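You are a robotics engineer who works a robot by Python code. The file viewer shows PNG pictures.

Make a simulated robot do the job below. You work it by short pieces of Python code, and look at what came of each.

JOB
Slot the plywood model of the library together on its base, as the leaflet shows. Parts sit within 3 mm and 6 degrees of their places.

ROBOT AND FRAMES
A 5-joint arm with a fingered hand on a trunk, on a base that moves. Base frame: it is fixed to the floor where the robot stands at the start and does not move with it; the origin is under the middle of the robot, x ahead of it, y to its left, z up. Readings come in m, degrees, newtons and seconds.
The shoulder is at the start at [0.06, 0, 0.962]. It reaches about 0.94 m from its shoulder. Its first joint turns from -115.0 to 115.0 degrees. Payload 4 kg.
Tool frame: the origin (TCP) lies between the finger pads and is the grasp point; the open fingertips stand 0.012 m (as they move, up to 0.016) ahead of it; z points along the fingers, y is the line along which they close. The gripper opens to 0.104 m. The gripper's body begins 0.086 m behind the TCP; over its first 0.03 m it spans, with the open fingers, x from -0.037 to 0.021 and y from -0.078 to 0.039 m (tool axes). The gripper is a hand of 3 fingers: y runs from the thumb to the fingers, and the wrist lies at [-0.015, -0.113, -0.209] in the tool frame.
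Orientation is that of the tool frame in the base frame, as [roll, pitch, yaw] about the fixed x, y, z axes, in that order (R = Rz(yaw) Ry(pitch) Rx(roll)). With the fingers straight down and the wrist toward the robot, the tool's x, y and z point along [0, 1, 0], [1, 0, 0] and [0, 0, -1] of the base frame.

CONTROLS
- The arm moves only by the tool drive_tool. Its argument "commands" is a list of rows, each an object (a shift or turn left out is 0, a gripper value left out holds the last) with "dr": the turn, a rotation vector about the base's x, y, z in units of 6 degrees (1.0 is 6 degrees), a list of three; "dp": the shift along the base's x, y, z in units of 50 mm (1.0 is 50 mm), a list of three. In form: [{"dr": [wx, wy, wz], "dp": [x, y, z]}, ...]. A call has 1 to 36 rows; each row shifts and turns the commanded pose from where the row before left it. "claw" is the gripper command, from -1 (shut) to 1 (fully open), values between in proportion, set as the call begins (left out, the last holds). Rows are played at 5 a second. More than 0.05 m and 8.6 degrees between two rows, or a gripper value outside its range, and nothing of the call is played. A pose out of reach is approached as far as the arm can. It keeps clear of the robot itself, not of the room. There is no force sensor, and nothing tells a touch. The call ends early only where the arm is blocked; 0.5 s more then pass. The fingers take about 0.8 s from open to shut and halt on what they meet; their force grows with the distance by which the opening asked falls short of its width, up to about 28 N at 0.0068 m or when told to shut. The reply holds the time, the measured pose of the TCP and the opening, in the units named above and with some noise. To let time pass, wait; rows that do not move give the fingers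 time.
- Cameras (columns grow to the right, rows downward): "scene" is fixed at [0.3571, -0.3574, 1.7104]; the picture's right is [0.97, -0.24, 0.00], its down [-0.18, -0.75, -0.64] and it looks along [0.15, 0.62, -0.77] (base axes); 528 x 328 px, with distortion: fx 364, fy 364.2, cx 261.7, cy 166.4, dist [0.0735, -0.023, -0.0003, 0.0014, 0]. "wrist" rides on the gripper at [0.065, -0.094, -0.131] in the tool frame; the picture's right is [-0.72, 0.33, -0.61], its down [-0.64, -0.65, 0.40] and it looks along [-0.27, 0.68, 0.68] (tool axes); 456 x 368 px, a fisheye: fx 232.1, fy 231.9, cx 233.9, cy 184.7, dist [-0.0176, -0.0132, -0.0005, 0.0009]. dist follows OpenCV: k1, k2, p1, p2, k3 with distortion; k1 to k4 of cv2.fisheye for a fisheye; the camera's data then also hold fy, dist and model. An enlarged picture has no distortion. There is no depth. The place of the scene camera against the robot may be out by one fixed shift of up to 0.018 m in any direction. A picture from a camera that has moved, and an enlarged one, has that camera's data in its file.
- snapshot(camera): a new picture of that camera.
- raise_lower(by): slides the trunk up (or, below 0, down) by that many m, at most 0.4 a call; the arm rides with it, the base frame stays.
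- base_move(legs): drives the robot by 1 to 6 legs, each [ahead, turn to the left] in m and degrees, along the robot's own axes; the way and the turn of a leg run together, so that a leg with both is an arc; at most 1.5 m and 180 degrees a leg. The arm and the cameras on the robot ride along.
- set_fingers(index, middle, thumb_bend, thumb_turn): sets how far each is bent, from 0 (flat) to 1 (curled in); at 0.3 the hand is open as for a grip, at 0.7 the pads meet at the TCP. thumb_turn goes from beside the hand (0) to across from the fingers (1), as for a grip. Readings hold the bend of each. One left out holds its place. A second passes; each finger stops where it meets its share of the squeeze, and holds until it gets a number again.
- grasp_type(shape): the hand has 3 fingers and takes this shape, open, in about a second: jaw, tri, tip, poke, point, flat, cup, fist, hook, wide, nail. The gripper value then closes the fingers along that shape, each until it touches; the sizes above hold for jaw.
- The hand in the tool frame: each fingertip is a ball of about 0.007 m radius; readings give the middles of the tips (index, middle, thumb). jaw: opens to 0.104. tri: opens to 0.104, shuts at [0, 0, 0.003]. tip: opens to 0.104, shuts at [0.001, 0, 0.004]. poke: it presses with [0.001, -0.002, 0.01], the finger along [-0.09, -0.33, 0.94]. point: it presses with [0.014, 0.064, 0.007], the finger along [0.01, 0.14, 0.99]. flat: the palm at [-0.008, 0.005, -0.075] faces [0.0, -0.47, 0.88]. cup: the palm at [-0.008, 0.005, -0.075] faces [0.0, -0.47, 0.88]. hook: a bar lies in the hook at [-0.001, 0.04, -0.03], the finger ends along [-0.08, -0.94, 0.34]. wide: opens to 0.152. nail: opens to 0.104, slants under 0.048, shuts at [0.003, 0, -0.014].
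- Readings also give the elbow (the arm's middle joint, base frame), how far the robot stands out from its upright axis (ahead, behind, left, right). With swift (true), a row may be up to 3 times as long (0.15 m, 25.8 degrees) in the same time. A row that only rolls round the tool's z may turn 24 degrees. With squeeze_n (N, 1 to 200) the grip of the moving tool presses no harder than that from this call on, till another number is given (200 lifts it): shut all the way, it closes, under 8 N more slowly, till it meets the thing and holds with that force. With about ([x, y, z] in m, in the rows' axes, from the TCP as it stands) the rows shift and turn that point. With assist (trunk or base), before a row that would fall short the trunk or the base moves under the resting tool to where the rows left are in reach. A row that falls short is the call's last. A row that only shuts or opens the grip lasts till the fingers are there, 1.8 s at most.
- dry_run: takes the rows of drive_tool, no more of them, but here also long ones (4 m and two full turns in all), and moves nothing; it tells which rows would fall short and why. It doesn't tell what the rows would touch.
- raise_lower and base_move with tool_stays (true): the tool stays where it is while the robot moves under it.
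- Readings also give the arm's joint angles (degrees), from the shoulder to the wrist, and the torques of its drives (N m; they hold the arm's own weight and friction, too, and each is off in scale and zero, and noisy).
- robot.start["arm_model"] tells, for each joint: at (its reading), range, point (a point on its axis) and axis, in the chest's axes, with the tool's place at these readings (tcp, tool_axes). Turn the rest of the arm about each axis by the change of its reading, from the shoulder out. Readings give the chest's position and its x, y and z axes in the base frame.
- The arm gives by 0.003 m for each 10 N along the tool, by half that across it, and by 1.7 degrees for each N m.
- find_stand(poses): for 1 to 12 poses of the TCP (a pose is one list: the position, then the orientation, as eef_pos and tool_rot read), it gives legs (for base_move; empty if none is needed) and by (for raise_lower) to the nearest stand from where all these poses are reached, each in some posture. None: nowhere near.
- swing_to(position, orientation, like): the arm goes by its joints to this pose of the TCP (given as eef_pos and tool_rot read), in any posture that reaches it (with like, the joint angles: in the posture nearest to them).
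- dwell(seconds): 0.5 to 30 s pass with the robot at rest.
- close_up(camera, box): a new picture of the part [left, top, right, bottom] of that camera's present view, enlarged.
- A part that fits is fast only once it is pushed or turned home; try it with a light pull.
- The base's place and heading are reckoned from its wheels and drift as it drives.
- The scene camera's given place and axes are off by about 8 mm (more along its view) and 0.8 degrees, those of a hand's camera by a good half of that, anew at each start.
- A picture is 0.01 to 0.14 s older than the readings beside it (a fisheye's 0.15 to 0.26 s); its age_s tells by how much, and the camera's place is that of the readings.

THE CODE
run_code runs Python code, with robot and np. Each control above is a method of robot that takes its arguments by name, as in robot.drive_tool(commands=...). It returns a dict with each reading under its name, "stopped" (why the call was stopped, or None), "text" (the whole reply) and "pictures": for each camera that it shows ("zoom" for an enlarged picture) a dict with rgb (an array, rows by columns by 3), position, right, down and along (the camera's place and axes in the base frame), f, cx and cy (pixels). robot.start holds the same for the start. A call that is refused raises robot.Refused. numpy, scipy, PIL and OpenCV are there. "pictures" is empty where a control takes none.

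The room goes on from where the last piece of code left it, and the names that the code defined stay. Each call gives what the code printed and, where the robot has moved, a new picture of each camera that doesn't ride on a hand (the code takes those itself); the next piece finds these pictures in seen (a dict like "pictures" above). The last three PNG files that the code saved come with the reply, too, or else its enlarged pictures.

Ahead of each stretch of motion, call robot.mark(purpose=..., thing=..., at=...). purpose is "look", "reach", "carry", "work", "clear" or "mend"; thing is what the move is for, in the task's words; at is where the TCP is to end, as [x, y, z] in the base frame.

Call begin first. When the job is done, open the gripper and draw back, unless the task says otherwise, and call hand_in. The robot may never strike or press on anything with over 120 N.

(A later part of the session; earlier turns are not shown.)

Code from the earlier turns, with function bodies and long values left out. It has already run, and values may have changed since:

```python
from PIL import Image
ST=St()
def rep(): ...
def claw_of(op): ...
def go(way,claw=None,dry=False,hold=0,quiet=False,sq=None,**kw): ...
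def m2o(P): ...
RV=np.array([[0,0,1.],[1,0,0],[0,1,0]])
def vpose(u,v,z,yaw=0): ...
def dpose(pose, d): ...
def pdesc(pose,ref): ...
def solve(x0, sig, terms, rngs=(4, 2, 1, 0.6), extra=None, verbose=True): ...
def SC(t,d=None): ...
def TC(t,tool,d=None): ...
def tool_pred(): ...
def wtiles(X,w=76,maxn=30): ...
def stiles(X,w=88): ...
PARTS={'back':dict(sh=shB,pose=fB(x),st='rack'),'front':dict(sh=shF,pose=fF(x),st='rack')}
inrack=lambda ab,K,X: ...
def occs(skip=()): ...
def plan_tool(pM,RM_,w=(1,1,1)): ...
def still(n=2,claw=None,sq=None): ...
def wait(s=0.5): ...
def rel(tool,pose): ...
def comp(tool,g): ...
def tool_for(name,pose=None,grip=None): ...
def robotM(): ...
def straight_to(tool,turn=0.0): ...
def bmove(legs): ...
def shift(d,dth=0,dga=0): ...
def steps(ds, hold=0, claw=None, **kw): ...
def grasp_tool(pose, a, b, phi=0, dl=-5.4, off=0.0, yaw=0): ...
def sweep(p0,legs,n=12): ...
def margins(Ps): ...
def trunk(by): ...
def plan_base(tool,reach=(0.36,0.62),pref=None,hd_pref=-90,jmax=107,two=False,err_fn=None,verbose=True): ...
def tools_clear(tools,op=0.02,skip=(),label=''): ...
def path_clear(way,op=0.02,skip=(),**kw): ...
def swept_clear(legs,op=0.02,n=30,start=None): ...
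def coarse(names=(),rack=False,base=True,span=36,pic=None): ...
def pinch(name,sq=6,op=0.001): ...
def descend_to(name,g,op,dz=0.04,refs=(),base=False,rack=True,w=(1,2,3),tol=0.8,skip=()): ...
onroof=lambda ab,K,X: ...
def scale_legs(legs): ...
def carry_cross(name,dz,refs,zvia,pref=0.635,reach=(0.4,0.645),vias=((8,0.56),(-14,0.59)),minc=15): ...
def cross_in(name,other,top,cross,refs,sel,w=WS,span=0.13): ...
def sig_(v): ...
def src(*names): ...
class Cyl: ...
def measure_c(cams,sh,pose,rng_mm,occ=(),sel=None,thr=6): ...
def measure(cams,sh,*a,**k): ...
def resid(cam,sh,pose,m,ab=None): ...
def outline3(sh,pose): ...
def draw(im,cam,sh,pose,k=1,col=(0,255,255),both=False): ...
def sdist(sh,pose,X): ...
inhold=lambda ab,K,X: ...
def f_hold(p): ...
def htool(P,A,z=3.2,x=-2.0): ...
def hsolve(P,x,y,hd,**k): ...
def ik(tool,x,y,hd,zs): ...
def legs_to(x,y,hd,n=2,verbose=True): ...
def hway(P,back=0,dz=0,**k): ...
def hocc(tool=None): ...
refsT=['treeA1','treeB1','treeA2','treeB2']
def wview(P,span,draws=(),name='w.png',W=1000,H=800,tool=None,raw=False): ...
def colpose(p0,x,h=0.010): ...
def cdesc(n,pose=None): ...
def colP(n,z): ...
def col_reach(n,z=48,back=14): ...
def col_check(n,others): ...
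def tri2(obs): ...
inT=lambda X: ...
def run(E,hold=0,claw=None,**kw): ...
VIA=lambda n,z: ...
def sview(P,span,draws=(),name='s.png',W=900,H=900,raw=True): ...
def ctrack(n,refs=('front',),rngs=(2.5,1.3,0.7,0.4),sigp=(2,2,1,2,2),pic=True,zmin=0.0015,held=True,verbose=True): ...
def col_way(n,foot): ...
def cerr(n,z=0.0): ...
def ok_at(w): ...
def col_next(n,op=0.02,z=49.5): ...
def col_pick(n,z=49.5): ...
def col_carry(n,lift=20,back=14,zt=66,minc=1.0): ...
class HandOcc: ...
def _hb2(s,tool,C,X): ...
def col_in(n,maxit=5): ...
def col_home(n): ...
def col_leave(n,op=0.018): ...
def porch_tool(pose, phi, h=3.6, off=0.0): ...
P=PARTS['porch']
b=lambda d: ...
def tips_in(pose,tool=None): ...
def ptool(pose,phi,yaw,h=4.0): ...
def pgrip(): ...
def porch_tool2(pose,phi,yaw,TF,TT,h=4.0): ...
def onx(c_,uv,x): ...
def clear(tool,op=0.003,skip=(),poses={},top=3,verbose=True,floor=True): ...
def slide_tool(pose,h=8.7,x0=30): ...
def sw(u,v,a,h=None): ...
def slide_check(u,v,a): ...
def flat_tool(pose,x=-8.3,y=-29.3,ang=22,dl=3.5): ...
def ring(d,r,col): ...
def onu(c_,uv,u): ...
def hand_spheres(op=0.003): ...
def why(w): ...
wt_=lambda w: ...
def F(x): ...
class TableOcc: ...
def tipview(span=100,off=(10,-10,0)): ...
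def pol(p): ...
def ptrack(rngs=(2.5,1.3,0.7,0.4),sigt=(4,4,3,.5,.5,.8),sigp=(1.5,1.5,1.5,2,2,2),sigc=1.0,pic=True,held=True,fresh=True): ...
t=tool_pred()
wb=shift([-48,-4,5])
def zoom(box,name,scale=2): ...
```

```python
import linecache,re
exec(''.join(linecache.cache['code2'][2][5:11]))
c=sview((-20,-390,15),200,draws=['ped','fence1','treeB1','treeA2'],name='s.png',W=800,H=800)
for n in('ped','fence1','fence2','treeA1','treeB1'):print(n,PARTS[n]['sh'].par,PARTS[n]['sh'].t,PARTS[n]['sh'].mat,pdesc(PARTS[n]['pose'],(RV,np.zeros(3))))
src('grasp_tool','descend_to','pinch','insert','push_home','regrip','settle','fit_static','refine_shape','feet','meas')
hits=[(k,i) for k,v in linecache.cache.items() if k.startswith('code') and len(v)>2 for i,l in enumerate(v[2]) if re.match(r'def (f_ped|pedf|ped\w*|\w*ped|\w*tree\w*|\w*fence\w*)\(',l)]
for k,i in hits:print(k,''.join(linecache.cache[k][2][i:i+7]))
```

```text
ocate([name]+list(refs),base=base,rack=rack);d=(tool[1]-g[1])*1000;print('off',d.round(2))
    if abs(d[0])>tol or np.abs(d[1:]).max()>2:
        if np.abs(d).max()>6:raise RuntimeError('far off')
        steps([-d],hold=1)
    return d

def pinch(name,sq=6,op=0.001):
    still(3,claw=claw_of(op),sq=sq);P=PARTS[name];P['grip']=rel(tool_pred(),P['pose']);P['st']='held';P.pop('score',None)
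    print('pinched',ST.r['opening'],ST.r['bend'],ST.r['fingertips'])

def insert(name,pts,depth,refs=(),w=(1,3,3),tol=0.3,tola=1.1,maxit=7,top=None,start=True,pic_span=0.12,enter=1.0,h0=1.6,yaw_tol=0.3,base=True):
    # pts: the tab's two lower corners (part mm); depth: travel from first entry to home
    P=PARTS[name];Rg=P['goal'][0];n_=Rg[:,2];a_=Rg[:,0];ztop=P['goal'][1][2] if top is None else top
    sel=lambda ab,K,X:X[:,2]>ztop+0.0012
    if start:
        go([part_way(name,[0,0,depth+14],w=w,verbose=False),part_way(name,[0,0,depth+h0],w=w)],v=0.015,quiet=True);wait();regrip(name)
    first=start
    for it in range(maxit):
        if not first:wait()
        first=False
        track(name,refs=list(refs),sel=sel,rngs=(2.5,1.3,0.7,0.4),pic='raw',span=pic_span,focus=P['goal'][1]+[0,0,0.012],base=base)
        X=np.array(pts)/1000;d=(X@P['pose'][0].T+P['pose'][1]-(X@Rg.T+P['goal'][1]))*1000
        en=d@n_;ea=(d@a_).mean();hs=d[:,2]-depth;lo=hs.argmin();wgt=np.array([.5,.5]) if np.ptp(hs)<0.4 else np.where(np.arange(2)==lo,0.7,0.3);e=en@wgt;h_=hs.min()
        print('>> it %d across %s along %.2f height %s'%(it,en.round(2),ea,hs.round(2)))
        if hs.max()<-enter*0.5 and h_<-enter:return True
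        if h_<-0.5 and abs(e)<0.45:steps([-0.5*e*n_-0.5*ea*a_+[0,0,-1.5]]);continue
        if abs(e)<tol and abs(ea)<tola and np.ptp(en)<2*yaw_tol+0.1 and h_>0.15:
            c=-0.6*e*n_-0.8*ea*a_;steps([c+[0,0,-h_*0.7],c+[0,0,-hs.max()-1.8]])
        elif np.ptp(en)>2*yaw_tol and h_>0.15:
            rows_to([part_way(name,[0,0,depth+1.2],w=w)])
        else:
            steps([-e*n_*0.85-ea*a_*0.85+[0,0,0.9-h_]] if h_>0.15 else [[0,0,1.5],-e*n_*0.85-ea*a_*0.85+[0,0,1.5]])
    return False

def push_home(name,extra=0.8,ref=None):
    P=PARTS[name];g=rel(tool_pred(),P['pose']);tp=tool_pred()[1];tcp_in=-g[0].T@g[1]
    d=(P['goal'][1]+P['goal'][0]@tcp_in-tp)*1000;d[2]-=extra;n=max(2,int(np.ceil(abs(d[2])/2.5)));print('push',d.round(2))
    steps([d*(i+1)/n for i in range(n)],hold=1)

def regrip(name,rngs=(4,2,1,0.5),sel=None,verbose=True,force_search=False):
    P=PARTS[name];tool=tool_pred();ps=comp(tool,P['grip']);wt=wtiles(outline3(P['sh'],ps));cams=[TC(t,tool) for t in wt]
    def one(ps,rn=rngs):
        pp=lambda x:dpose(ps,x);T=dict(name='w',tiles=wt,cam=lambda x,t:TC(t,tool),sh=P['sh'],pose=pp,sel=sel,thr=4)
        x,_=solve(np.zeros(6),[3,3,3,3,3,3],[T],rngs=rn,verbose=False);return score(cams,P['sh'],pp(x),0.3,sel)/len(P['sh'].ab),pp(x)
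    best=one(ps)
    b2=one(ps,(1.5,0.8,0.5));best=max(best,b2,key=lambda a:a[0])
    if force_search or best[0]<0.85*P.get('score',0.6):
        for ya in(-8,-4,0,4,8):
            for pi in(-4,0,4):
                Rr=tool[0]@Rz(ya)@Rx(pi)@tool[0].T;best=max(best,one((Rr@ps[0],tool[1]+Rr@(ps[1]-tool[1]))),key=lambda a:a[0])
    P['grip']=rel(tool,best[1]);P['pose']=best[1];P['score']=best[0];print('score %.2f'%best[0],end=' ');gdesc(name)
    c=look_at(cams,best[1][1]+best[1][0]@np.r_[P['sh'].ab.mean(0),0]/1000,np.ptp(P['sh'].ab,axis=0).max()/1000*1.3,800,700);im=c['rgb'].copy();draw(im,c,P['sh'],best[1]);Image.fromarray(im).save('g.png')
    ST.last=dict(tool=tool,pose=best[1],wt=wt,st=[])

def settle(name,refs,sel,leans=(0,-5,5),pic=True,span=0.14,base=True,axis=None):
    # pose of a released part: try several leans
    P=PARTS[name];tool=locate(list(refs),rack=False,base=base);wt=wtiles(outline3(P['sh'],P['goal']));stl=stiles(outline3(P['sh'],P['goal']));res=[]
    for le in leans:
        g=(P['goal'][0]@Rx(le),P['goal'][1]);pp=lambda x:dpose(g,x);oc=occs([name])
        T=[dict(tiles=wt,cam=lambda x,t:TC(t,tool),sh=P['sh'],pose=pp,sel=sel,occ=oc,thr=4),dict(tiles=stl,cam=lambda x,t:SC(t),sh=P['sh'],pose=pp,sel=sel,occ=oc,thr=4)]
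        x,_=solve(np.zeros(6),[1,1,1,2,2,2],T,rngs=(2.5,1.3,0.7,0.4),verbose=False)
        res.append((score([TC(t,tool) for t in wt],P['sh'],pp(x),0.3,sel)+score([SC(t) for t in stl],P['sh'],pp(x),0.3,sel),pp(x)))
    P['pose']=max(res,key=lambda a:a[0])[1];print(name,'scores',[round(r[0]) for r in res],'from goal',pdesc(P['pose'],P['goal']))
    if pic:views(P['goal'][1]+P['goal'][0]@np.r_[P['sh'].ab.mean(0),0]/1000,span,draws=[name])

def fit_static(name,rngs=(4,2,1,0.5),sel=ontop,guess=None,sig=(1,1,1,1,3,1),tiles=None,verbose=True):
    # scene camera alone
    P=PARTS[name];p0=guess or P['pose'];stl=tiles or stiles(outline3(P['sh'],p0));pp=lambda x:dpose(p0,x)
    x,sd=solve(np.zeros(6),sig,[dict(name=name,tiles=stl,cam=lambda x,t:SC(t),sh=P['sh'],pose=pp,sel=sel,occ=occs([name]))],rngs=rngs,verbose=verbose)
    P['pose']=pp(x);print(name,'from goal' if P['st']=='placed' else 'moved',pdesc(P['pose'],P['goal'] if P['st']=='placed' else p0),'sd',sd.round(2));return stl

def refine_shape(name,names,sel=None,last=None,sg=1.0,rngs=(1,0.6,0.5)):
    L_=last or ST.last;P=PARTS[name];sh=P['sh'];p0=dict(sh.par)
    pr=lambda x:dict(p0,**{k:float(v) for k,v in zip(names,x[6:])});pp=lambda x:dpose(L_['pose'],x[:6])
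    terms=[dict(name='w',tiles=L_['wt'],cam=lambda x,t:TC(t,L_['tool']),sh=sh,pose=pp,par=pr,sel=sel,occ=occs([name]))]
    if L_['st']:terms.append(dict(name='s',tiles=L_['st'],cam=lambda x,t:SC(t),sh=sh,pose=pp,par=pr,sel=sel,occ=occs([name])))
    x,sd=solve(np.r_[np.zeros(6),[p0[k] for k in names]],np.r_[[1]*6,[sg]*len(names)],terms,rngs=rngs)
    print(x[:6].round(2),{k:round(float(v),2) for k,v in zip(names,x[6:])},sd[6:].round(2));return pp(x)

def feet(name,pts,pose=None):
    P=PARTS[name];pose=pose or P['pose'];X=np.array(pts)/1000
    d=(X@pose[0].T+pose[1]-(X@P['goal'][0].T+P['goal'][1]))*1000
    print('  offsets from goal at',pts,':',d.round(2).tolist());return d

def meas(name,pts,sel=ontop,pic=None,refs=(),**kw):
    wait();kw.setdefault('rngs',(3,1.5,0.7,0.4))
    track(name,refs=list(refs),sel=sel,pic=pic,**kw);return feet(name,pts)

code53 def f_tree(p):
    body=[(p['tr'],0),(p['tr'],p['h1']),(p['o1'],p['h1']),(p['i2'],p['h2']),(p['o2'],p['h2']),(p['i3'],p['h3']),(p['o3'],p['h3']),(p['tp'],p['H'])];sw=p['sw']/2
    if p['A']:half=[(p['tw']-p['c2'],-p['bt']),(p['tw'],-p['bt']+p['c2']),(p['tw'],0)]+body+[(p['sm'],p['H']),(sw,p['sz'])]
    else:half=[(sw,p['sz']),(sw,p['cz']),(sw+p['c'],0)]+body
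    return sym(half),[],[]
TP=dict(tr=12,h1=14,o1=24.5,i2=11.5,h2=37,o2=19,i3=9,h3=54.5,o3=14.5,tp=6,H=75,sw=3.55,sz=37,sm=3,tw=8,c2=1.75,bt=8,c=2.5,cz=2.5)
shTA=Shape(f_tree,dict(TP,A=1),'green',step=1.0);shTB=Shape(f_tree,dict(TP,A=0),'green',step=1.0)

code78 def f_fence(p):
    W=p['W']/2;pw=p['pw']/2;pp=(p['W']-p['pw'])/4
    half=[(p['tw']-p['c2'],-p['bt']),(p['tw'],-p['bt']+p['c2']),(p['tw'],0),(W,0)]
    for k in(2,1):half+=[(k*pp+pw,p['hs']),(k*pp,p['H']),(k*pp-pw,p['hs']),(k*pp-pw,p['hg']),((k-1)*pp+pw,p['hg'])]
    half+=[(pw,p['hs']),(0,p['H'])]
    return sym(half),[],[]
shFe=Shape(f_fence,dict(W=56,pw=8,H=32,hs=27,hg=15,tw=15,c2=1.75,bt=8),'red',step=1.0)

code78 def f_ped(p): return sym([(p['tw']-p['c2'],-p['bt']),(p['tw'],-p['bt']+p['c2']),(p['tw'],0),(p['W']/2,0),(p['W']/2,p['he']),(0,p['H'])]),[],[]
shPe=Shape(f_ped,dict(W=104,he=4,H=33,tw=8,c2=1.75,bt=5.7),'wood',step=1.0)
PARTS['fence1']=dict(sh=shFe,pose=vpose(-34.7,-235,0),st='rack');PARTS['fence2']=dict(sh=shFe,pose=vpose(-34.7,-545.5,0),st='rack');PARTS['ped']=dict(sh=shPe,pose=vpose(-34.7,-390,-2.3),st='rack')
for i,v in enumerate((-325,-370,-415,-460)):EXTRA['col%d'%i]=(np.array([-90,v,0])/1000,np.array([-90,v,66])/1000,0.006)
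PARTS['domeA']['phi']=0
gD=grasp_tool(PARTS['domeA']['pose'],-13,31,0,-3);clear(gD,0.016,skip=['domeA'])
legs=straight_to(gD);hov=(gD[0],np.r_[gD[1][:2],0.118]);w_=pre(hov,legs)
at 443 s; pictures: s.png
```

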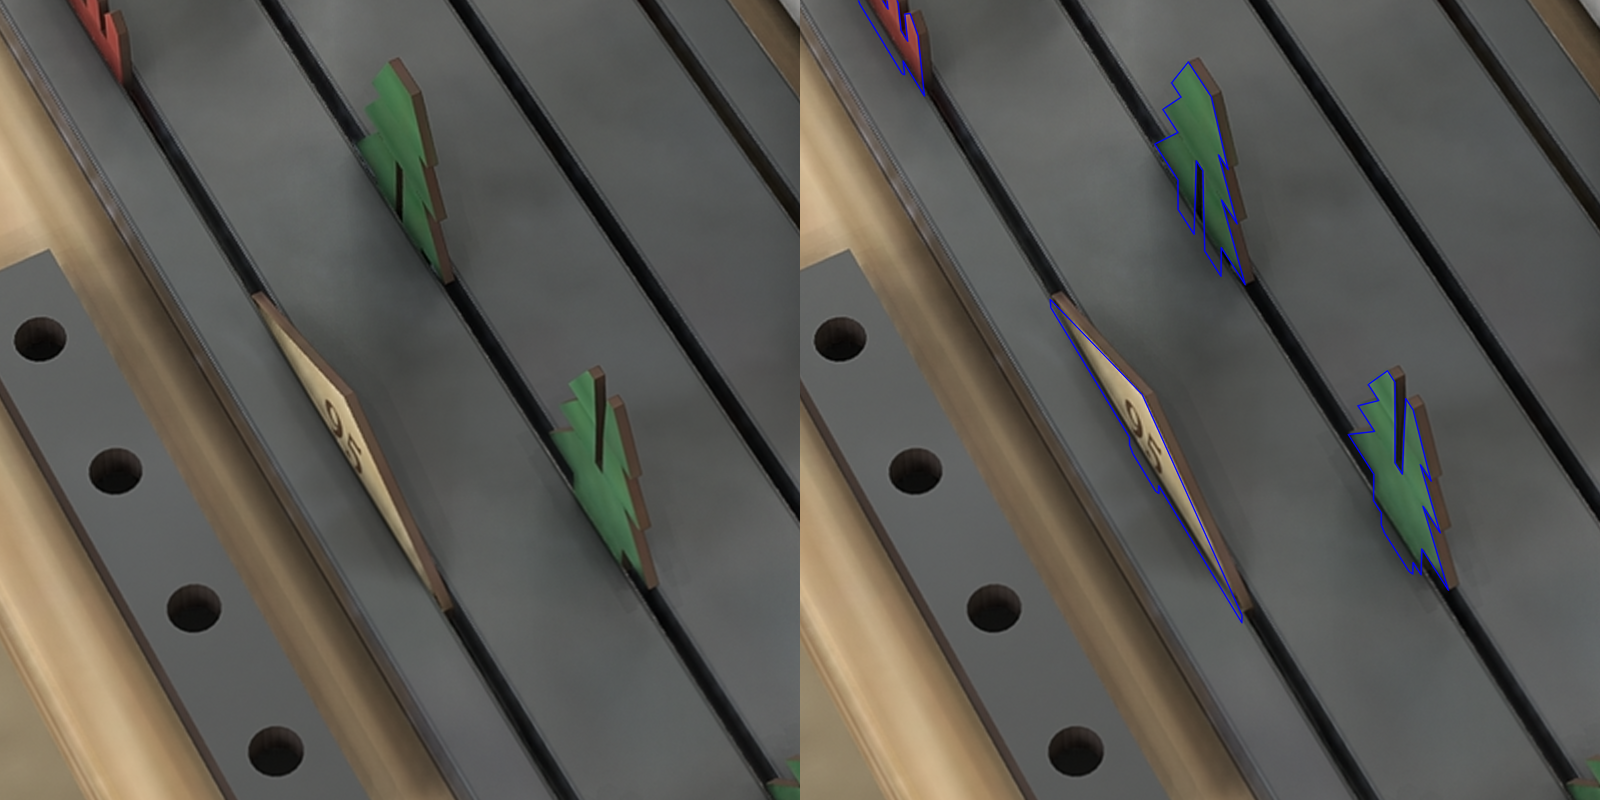

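```python
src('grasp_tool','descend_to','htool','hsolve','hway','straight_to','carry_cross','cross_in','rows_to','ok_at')
for n in('ped','fence1','fence2','treeA1','treeB1'):print(n,{k:round(float(v),1) for k,v in PARTS[n]['sh'].par.items()},PARTS[n]['sh'].t,pdesc(PARTS[n]['pose'],(RV,np.zeros(3))))
for n in('domeA','domeB','roof'):print(n,pdesc(PARTS[n]['pose'],PARTS[n]['goal']))
```

```text
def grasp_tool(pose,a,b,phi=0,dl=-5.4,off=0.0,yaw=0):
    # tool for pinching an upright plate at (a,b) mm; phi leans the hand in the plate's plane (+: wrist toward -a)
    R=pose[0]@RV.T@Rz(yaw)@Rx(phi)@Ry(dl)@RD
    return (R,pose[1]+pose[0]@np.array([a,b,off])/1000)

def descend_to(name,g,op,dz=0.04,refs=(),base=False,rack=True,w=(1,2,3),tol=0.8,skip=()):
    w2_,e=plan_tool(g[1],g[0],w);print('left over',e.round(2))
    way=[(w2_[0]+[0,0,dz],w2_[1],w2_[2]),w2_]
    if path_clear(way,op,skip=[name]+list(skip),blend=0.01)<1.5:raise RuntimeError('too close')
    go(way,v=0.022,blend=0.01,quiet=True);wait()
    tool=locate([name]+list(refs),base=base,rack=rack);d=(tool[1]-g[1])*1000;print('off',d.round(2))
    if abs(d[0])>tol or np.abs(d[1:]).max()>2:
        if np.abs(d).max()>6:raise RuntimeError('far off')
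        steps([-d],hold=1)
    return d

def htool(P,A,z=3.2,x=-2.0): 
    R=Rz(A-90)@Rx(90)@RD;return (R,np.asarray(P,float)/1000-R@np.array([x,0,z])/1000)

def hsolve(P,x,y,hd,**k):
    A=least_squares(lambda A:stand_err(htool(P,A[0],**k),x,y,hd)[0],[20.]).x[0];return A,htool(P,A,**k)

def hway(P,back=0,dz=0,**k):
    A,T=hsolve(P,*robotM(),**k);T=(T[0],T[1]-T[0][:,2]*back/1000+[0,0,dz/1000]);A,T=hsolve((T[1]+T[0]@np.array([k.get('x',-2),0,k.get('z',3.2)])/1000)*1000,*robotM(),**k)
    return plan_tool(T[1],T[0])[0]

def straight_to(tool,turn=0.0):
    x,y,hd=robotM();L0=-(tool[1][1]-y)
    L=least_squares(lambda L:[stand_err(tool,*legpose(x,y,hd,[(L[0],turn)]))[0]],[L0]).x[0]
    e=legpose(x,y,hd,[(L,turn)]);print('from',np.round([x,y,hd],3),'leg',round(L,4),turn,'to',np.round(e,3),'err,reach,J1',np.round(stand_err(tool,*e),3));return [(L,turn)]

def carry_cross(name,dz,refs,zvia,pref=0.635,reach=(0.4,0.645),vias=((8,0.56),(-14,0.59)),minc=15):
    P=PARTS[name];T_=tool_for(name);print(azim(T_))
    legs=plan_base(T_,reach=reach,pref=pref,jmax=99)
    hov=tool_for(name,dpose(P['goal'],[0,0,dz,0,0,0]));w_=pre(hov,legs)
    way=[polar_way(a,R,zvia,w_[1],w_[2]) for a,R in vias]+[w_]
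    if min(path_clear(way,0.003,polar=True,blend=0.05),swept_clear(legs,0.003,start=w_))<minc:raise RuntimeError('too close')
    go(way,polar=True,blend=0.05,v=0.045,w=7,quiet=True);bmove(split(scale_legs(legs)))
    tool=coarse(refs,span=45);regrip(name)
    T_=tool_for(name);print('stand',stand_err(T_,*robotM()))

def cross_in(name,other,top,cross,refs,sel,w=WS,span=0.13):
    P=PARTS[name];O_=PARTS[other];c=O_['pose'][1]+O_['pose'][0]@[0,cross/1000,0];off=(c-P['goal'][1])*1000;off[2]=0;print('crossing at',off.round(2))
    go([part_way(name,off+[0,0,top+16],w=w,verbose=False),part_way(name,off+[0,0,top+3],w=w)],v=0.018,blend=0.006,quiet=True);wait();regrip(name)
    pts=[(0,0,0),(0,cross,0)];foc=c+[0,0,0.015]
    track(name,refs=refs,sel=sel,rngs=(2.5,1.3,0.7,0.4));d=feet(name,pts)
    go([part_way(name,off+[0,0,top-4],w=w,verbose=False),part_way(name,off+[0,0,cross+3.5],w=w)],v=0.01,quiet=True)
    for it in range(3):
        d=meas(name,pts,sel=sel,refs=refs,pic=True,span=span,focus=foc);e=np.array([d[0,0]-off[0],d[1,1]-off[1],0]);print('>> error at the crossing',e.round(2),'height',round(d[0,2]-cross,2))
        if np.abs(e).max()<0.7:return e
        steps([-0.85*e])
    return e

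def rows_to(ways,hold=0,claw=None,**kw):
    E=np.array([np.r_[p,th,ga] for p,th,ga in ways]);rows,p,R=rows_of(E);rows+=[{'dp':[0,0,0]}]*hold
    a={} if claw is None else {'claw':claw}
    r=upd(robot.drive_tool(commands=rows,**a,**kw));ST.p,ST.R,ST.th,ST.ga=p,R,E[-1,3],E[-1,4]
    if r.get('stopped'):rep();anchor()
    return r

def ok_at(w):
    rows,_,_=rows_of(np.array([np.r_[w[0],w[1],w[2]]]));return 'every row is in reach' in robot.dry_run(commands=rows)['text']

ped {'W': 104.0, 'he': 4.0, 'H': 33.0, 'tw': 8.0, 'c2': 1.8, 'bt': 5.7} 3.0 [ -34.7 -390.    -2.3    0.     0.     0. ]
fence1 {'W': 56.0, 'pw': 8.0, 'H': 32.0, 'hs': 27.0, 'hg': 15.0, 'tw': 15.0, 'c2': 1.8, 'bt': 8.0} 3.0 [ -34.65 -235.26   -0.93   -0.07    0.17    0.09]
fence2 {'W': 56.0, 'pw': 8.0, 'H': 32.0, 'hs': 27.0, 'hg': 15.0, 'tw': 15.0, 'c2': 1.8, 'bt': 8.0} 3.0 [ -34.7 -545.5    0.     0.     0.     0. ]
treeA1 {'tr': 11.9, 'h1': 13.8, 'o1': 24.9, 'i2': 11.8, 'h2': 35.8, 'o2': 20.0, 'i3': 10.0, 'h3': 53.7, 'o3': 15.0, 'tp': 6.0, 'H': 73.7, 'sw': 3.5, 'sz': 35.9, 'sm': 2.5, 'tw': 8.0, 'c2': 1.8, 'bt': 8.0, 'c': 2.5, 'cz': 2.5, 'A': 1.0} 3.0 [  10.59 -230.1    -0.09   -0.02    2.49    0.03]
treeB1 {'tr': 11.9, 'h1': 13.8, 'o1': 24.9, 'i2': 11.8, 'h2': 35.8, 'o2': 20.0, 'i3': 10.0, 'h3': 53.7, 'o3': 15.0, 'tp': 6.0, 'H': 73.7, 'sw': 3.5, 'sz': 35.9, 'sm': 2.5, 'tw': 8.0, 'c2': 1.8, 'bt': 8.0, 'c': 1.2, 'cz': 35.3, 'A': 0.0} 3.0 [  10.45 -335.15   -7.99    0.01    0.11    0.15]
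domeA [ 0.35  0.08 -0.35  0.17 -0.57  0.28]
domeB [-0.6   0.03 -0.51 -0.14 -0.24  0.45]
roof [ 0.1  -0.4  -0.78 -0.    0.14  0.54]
at 443 s; pictures: none, as the robot has not moved
```

```python
PARTS['porch']['pose']=ST.last['pose']
PE=PARTS['ped'];PE['goal']=comp(PARTS['porch']['pose'],rel(PARTS['porch']['goal'],vpose(-35,0,67.2)))
print(pdesc(PE['goal'],vpose(-35,0,67.2)))
for b in(19,22,25):
  for a in(-8,-4,0,4,8):
    g=grasp_tool(PE['goal'],a,b,0,-5.4)
    import io,contextlib
    out=[]
    for op in(0.003,0.012,0.016):
        f=io.StringIO()
        with contextlib.redirect_stdout(f):clear(g,op,skip=['ped'],top=2)
        out.append(f.getvalue().strip().replace('clearance ',''))
    print(a,b,*out)
g=grasp_tool(PE['goal'],0,22,0,-5.4);print((g[0]@np.eye(3)).round(2), PE['goal'][0].round(2))
```

```text
[ 0.32 -0.33  0.46 -0.07 -0.13 -1.22]
-8 19 [(-3.3, 'roof', 'middle0'), (4.8, 'front', 'middle0')] [(-4.6, 'roof', 'middle0'), (3.6, 'domeB', 'index1')] [(-5.2, 'roof', 'middle0'), (2.6, 'domeB', 'index1')]
-4 19 [(-3.4, 'roof', 'middle0'), (5.9, 'domeB', 'index1')] [(-4.7, 'roof', 'middle0'), (3.8, 'domeB', 'index1')] [(-5.2, 'roof', 'middle0'), (2.8, 'domeB', 'index1')]
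0 19 [(-3.5, 'roof', 'middle0'), (4.0, 'domeB', 'middle1')] [(-4.8, 'roof', 'middle0'), (3.5, 'domeB', 'middle1')] [(-5.2, 'roof', 'middle0'), (3.3, 'domeB', 'middle1')]
4 19 [(-3.5, 'roof', 'middle0'), (0.3, 'domeB', 'middle1')] [(-4.9, 'roof', 'middle0'), (-0.4, 'domeB', 'middle1')] [(-5.2, 'roof', 'middle0'), (-0.7, 'domeB', 'middle1')]
8 19 [(-3.6, 'roof', 'middle0'), (-2.9, 'domeB', 'middle1')] [(-5.0, 'roof', 'middle0'), (-4.2, 'domeB', 'middle1')] [(-5.2, 'roof', 'middle0'), (-4.6, 'domeB', 'middle1')]
-8 22 [(-0.6, 'roof', 'middle0'), (6.7, 'domeB', 'index1')] [(-2.1, 'roof', 'middle0'), (4.5, 'domeB', 'index1')] [(-3.0, 'roof', 'index0'), (3.4, 'domeB', 'index1')]
-4 22 [(-0.6, 'roof', 'middle0'), (6.8, 'domeB', 'index1')] [(-2.1, 'roof', 'middle0'), (4.6, 'domeB', 'index1')] [(-3.1, 'roof', 'index0'), (3.5, 'domeB', 'index1')]
0 22 [(-0.7, 'roof', 'middle0'), (4.4, 'domeB', 'middle1')] [(-2.2, 'roof', 'middle0'), (3.6, 'domeB', 'middle1')] [(-3.2, 'roof', 'index0'), (3.3, 'domeB', 'middle1')]
4 22 [(-0.8, 'roof', 'middle0'), (0.8, 'domeB', 'middle1')] [(-2.2, 'roof', 'middle0'), (-0.2, 'domeB', 'middle1')] [(-3.3, 'roof', 'index0'), (-0.6, 'domeB', 'middle1')]
8 22 [(-2.1, 'domeB', 'middle1'), (-0.9, 'roof', 'middle0')] [(-3.7, 'domeB', 'middle1'), (-2.3, 'roof', 'middle0')] [(-4.2, 'domeB', 'middle1'), (-3.4, 'roof', 'index0')]
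-8 25 [(2.0, 'roof', 'middle0'), (7.7, 'domeB', 'index1')] [(0.3, 'roof', 'index0'), (5.3, 'domeB', 'index1')] [(-0.9, 'roof', 'index0'), (4.2, 'domeB', 'index1')]
-4 25 [(1.9, 'roof', 'middle0'), (7.7, 'domeB', 'index1')] [(0.2, 'roof', 'index0'), (5.3, 'domeB', 'index1')] [(-1.0, 'roof', 'index0'), (4.2, 'domeB', 'index1')]
0 25 [(1.8, 'roof', 'middle0'), (4.8, 'domeB', 'middle1')] [(0.1, 'roof', 'index0'), (3.8, 'domeB', 'middle1')] [(-1.1, 'roof', 'index0'), (3.4, 'domeB', 'middle1')]
4 25 [(1.5, 'domeB', 'middle1'), (1.8, 'roof', 'middle0')] [(0.0, 'roof', 'index0'), (0.2, 'domeB', 'middle1')] [(-1.1, 'roof', 'index0'), (-0.3, 'domeB', 'middle1')]
8 25 [(-1.2, 'domeB', 'middle1'), (1.7, 'roof', 'middle0')] [(-3.0, 'domeB', 'middle1'), (-0.1, 'roof', 'index0')] [(-3.7, 'domeB', 'middle1'), (-1.2, 'roof', 'index0')]
[[ 0.02  1.    0.1 ]
 [ 1.   -0.02 -0.  ]
 [-0.    0.1  -1.  ]] [[ 0.02 -0.    1.  ]
 [ 1.    0.   -0.02]
 [-0.    1.    0.  ]]
at 443 s; pictures: none, as the robot has not moved
```

```python
am=robot.start['arm_model'];print([(j['at'],j['range']) for j in am['joints']] if 'joints' in am else am)
for zs in(-0.093,0.0,0.09,0.2):
    for nm,g,st in(('ped pick',grasp_tool(PE['pose'],-1,26.5),(-0.56,-0.345,-90)),('ped hover',grasp_tool(dpose(PE['goal'],[0,0,50,0,0,0]),-1,26.5),(-0.56,0.045,-90)),('fence',grasp_tool(vpose(-75,48,0),24,22),(-0.56,0.115,-90)),('treeB high',grasp_tool(vpose(-43,-98,90,-90),0,60,35),(-0.45,0.6,-90))):
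        print(zs,nm,ik(g,*st,zs))
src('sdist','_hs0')
```

```text
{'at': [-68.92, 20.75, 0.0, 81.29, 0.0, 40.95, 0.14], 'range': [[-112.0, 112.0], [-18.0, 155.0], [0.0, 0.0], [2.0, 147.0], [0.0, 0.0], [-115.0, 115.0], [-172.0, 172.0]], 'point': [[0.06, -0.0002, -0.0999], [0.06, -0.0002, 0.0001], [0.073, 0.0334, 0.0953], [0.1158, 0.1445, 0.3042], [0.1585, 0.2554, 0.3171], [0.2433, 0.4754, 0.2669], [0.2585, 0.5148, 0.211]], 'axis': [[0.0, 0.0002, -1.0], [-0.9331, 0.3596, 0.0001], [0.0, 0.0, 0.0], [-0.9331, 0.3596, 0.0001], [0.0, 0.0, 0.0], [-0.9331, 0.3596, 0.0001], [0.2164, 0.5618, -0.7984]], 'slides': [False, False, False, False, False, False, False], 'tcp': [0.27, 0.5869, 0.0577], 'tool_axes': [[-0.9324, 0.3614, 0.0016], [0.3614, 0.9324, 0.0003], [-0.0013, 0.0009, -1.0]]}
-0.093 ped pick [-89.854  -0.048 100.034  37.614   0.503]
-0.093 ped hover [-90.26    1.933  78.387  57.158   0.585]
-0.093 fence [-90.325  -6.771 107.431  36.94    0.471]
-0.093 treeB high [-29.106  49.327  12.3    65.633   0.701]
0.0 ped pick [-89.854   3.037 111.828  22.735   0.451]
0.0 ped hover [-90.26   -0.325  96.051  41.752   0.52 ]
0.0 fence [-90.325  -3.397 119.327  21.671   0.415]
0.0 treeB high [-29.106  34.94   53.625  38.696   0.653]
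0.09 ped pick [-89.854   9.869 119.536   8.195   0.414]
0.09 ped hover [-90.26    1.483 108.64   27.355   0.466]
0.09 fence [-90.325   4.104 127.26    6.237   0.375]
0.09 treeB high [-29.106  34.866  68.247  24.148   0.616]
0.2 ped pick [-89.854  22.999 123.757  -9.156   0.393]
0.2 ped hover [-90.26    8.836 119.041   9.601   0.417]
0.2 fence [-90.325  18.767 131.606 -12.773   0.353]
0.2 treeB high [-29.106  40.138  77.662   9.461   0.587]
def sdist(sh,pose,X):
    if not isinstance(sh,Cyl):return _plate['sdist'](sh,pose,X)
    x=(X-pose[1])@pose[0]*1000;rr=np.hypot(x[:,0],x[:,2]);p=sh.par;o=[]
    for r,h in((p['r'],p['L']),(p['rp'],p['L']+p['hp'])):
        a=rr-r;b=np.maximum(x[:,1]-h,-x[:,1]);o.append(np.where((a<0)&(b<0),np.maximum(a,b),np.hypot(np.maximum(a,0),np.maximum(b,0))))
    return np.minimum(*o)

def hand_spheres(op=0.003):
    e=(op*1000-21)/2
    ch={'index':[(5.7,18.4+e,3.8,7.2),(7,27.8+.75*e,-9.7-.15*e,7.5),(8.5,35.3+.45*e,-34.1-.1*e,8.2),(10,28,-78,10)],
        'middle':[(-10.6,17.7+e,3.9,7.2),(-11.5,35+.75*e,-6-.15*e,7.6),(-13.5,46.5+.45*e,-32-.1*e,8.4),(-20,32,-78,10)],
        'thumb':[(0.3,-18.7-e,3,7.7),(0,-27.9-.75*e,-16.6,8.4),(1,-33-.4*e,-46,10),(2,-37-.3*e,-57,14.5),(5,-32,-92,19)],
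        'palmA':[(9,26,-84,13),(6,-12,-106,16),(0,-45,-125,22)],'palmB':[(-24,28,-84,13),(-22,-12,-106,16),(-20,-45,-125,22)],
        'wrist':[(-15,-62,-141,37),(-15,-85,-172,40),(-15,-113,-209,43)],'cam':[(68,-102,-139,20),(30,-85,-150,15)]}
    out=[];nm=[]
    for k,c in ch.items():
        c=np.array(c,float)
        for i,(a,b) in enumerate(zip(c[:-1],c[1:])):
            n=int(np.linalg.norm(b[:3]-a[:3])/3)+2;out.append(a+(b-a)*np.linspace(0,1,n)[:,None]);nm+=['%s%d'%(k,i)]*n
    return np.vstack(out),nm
at 443 s; pictures: none, as the robot has not moved
```

```python
gP=grasp_tool(PE['pose'],-1,26.5,0,-5.4);print(clear(gP,0.017,skip=['ped']))
legs=plan_base(gP,reach=(0.36,0.5),jmax=99)
print(ST.th,ST.ga,plan_tool(gP[1],gP[0])[0])
```

```text
clearance [(6.0, 'rack', 'thumb0'), (11.2, 'treeA2', 'middle1'), (22.1, 'holder', 'thumb0')]
6.0
legs [[0.168, -7.334]] cost 0.09 from [ -0.62   -0.176 -75.343] to [ -0.588  -0.341 -82.677] err,reach,J1 [  0.      0.411 -82.125] margins leg/table/back [0.204, 0.233, 0.044]
51.50857989096988 -2.1846647178222893 (array([0.483 , 0.0448, 0.9017]), np.float64(138.19842591166918), np.float64(-12.65743792173851))
at 443 s; pictures: none, as the robot has not moved
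```

```python
legs=straight_to(gP,turn=-14.5);print([round(float(m.min()),3) for m in margins(sweep(robotM(),legs))])
robot.mark(purpose='reach',thing='pediment',at=list(map(float,m2o(gP[1]))))
trunk(0.18)
if swept_clear(legs,0.017)>20:
    bmove(scale_legs(legs))
    hov=(gP[0],gP[1]+[-0.005,0,0.062]);wh,e=plan_tool(hov[1],hov[0]);print(wh,e,tool_pred()[1])
    path_clear([wh],0.017,polar=True);go([wh],dry=True,polar=True,v=0.04,w=7.5)
```

```text
from [ -0.62   -0.176 -75.343] leg 0.1656 -14.5 to [ -0.598  -0.34  -89.843] err,reach,J1 [ -0.      0.429 -89.292]
[0.214, 0.249, 0.044]
trunk 0.1793
t 446.1 p [0.3915 0.3923 1.1222] dp(mm) [ 3.52 -0.31 -3.16] dR [-0.25  0.34 -0.  ] open 0.0143 J [-95.1, 14.8, 132.5, -95.3, -2.2] tq [-0.01, -14.01, -6.47, -0.72, -0.08] chest [-0.1213, 0.195, 0.9636]
   drive hand clearance (139.1, [-52.0, -335.0, 248.0]) part None largest u -52
base planned [ -0.5981  -0.3422 -89.8433] reckoned [ -0.5969  -0.3384 -89.6023]
t 448.1 p [0.4642 0.1014 1.1212] dp(mm) [ 3.53 -1.79 -4.16] dR [-0.16  0.39  0.06] open 0.0143 J [-95.1, 14.8, 132.5, -95.3, -2.3] tq [-0.01, -13.46, -6.14, -0.76, -0.1] chest [-0.0816, 0.0371, 0.964]
(array([0.478 , 0.0443, 0.9637]), np.float64(137.10365130170362), np.float64(-0.8805014513851301)) [-0.0887  0.0011 -0.0758] [-0.0507 -0.3306  0.2479]
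   arm path hand clearance (32.7, [-40.0, -391.0, 86.0]) part None largest u -40
13 rows; every row is in reach
fingertips at the last pose, as now bent (base frame): [[0.497, 0.051, 0.957], [0.5, 0.034, 0.958], [0.466, 0.041, 0.956]]
at 448 s; pictures: scene
```

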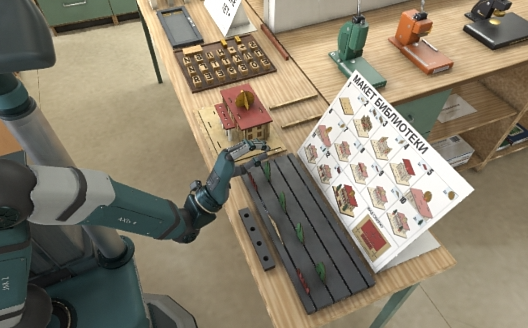

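```python
go([wh],polar=True,v=0.04,w=7.5,claw=claw_of(0.019),sq=6)
wait()
PARTS['fence2']['pose']=vpose(-34.7,-545.5,-1)
tool=coarse(refsT,rack=True,base=False,span=15)
c=wview((-35,-390,15),170,draws=['ped','treeB1','treeA2'],name='w.png',W=900,H=700,raw=True)
```

```text
t 451.2 p [0.4835 0.0433 0.96  ] dp(mm) [ 5.45 -0.99 -3.69] dR [-0.13  0.28 -0.05] open 0.0159 J [-88.7, 10.3, 107.7, 19.4, -1.0] tq [-0.06, -13.64, -8.64, -0.58, -0.08] chest [-0.0817, 0.0373, 0.964]
coarse shift [ 4.5 -1.5  0. ] peak 3759 next 1964
treeA1:266/0.33 treeB1:200/0.41 treeA2:45/0.27 treeB2:185/0.20 rack:759/1.24
tool moved vs prediction [ 1.   -0.92  0.71 -0.67 -0.17  0.71] sd [0.04 0.03 0.05 0.02 0.04 0.01] 
 tool in M [ -34.2  -393.42   86.91] rot [-0.73 -5.57  0.67]
at 452 s; pictures: scene, w.png
```

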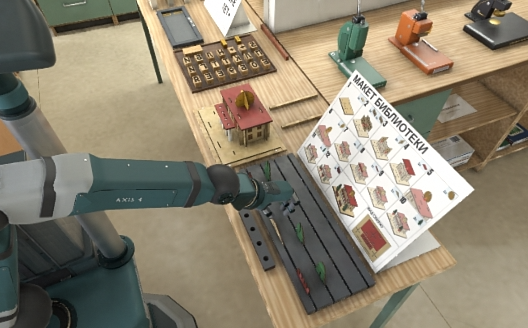

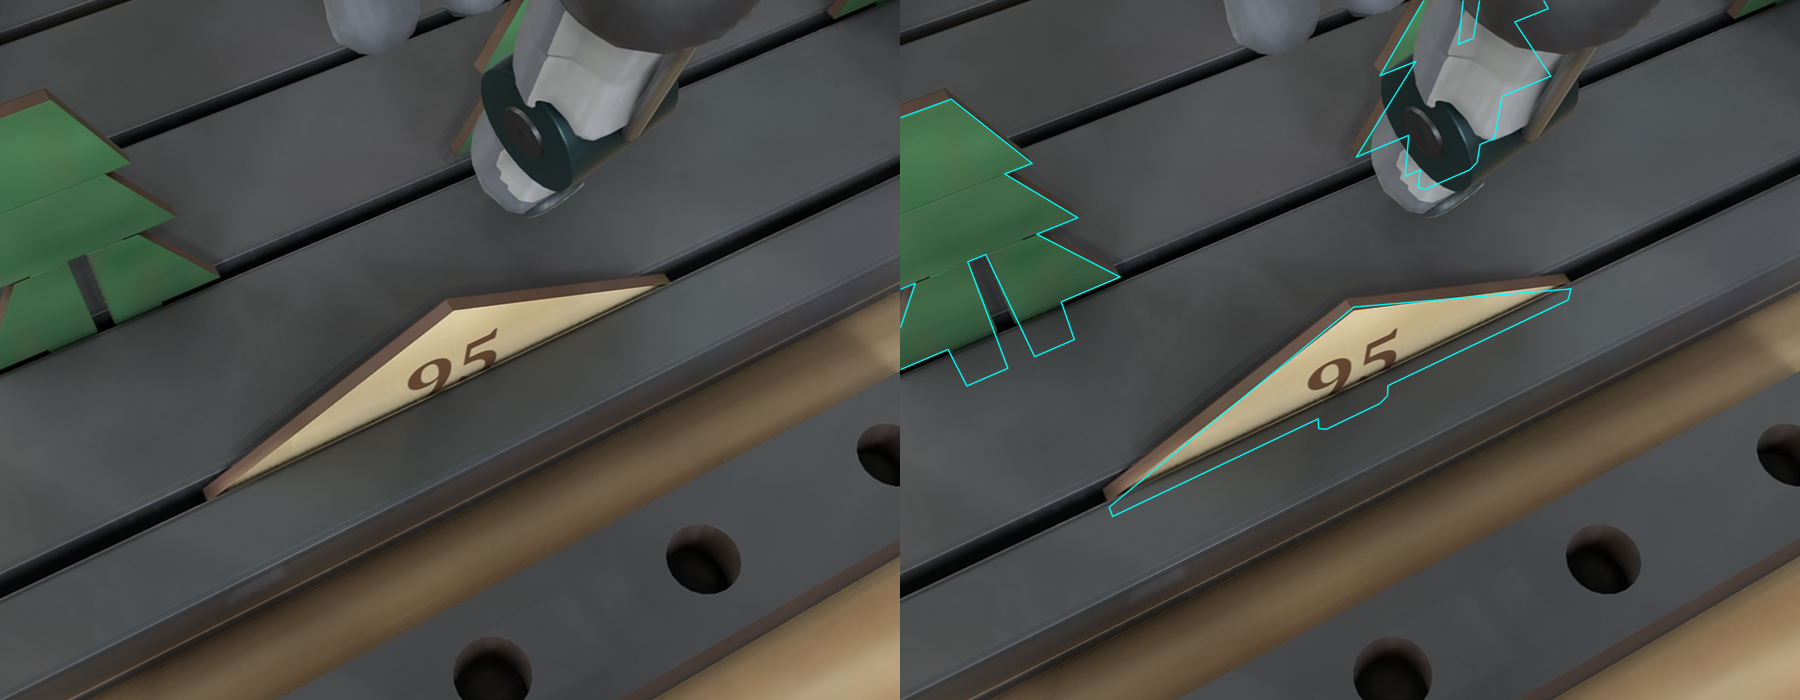

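```python
def fit_rack(name,names=(),sig=(0.5,2,0.01,0.5,2,0.5),sg=2.0,sel=inrack,rngs=(3,1.5,0.8,0.5),scene=True):
    Pp=PARTS[name];sh=Pp['sh'];p0=dict(sh.par);ps=Pp['pose'];tool=tool_pred();wt=wtiles(outline3(sh,ps));stl=stiles(outline3(sh,ps))
    pr=lambda x:dict(p0,**{k:float(v) for k,v in zip(names,x[6:])});pp=lambda x:dpose(ps,x[:6]);oc=occs([name])+hocc()
    T=[dict(name='w',tiles=wt,cam=lambda x,t:TC(t,tool),sh=sh,pose=pp,sel=sel,occ=oc,thr=4)]+([dict(name='s',tiles=stl,cam=lambda x,t:SC(t),sh=sh,pose=pp,sel=sel,occ=oc,thr=4)] if scene else [])
    if names:
        for t in T:t['par']=pr
    x,sd=solve(np.r_[np.zeros(6),[p0[k] for k in names]],np.r_[sig,[sg]*len(names)],T,rngs=rngs);Pp['pose']=pp(x)
    print(name,'moved',x[:6].round(2),{k:round(float(v),2) for k,v in zip(names,x[6:])},sd.round(2),'at',pdesc(Pp['pose'],(RV,np.zeros(3))))
fit_rack('ped',['H','he'],sel=lambda ab,K,X:(X[:,2]>0.0085)&(np.abs(ab[:,0])<45))
c=wview((-35,-390,15),130,draws=['ped'],name='w.png',W=900,H=600)
```

```text
w:90/0.03 s:69/0.10
ped moved [ 0.47 -0.27 -0.    0.03  0.23  0.07] {'H': 30.95, 'he': 5.17} [0.3  0.24 0.01 0.35 0.71 0.24 0.29 0.42] at [ -34.23 -390.27   -2.3     0.03    0.23    0.07]
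at 452 s; pictures: w.png
```

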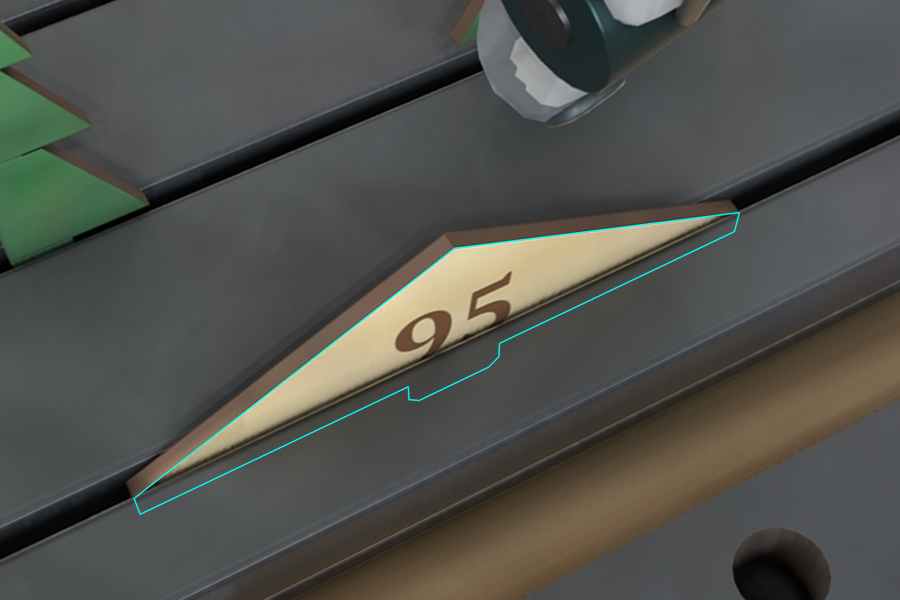

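```python
gP=grasp_tool(PE['pose'],0.5,25.6,0,-5.0)
d=descend_to('ped',gP,0.019,dz=0.03,refs=['treeB1','treeA1','treeB2'])
print(tool_pred()[1]*1000,gP[1]*1000,tips_in(PE['pose']))
c=wview((-35,-390,20),90,draws=['ped'],name='w.png',W=900,H=600)
```

```text
left over [0. 0. 0.]
   arm path hand clearance (5.2, [-34.0, -390.0, 23.0]) part None largest u -34
ped:58/0.10 treeB1:192/0.46 treeA1:249/0.25 treeB2:134/0.22 rack:497/1.28
tool moved vs prediction [-0.72  0.11  1.15 -0.03 -0.16  0.11] sd [0.03 0.02 0.05 0.02 0.05 0.01] 
 tool in M [ -34.84 -389.68   24.45] rot [ 0.01 -4.94  0.17]
off [-0.72  0.11  1.15]
[ -34.8406 -389.6754   24.4528] [ -34.1248 -389.7806   23.3001] [[  6.3  24.   16.2]
 [-11.2  23.4  16.3]
 [  0.7  21.8 -16.3]]
at 454 s; pictures: scene, w.png
```

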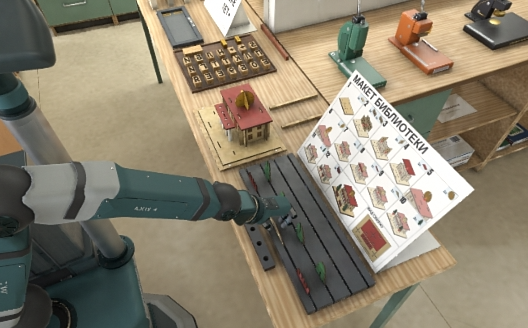

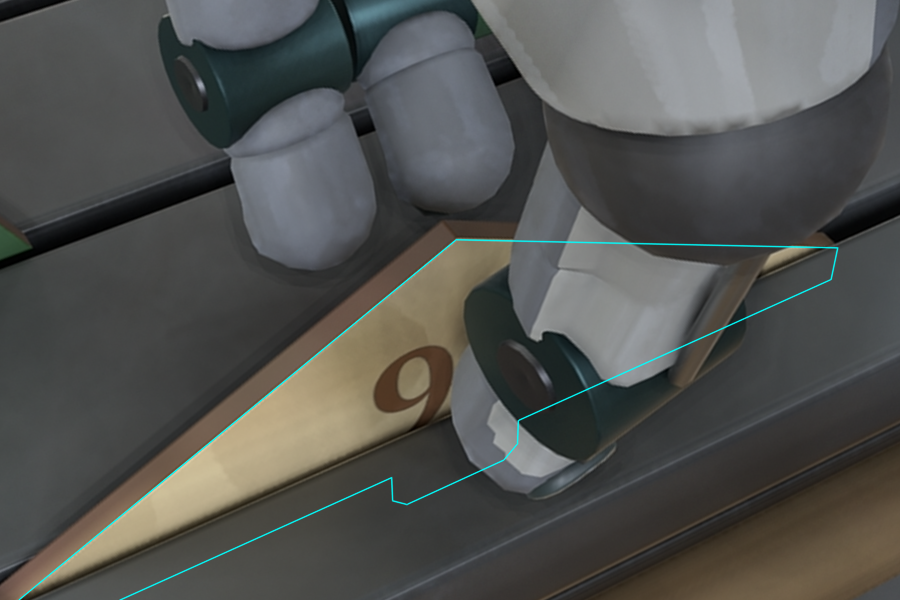

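```python
steps([[0.4,0.3,-1.3]])
pinch('ped',sq=6)
robot.mark(purpose='carry',thing='pediment',at=list(map(float,m2o(tool_for('ped')[1]))))
steps([[0,0,3],[0,0,9],[0,0,18],[-1,0,32],[-3,0,50],[-6,0,68],[-8,0,80]]);rep()
wait()
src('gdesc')
PE['pose']=comp(tool_pred(),PE['grip'])
c=wview(PE['pose'][1]*1000+[0,0,12],150,draws=['ped'],name='w.png',W=1000,H=600)
c=sview(PE['pose'][1]*1000+[0,0,12],130,draws=['ped'],name='s.png',W=700,H=700)
```

```text
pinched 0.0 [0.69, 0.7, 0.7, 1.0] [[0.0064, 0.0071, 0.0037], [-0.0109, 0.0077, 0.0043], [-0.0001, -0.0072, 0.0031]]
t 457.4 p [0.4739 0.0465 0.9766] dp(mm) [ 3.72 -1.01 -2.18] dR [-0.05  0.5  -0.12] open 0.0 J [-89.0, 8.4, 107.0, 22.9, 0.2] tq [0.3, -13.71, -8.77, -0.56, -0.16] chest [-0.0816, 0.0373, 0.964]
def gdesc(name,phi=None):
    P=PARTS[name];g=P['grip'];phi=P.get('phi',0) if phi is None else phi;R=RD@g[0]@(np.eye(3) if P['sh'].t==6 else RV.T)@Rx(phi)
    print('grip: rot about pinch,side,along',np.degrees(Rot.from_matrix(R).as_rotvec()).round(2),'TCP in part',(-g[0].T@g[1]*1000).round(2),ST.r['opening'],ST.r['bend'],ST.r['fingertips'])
at 458 s; pictures: scene, w.png, s.png
```

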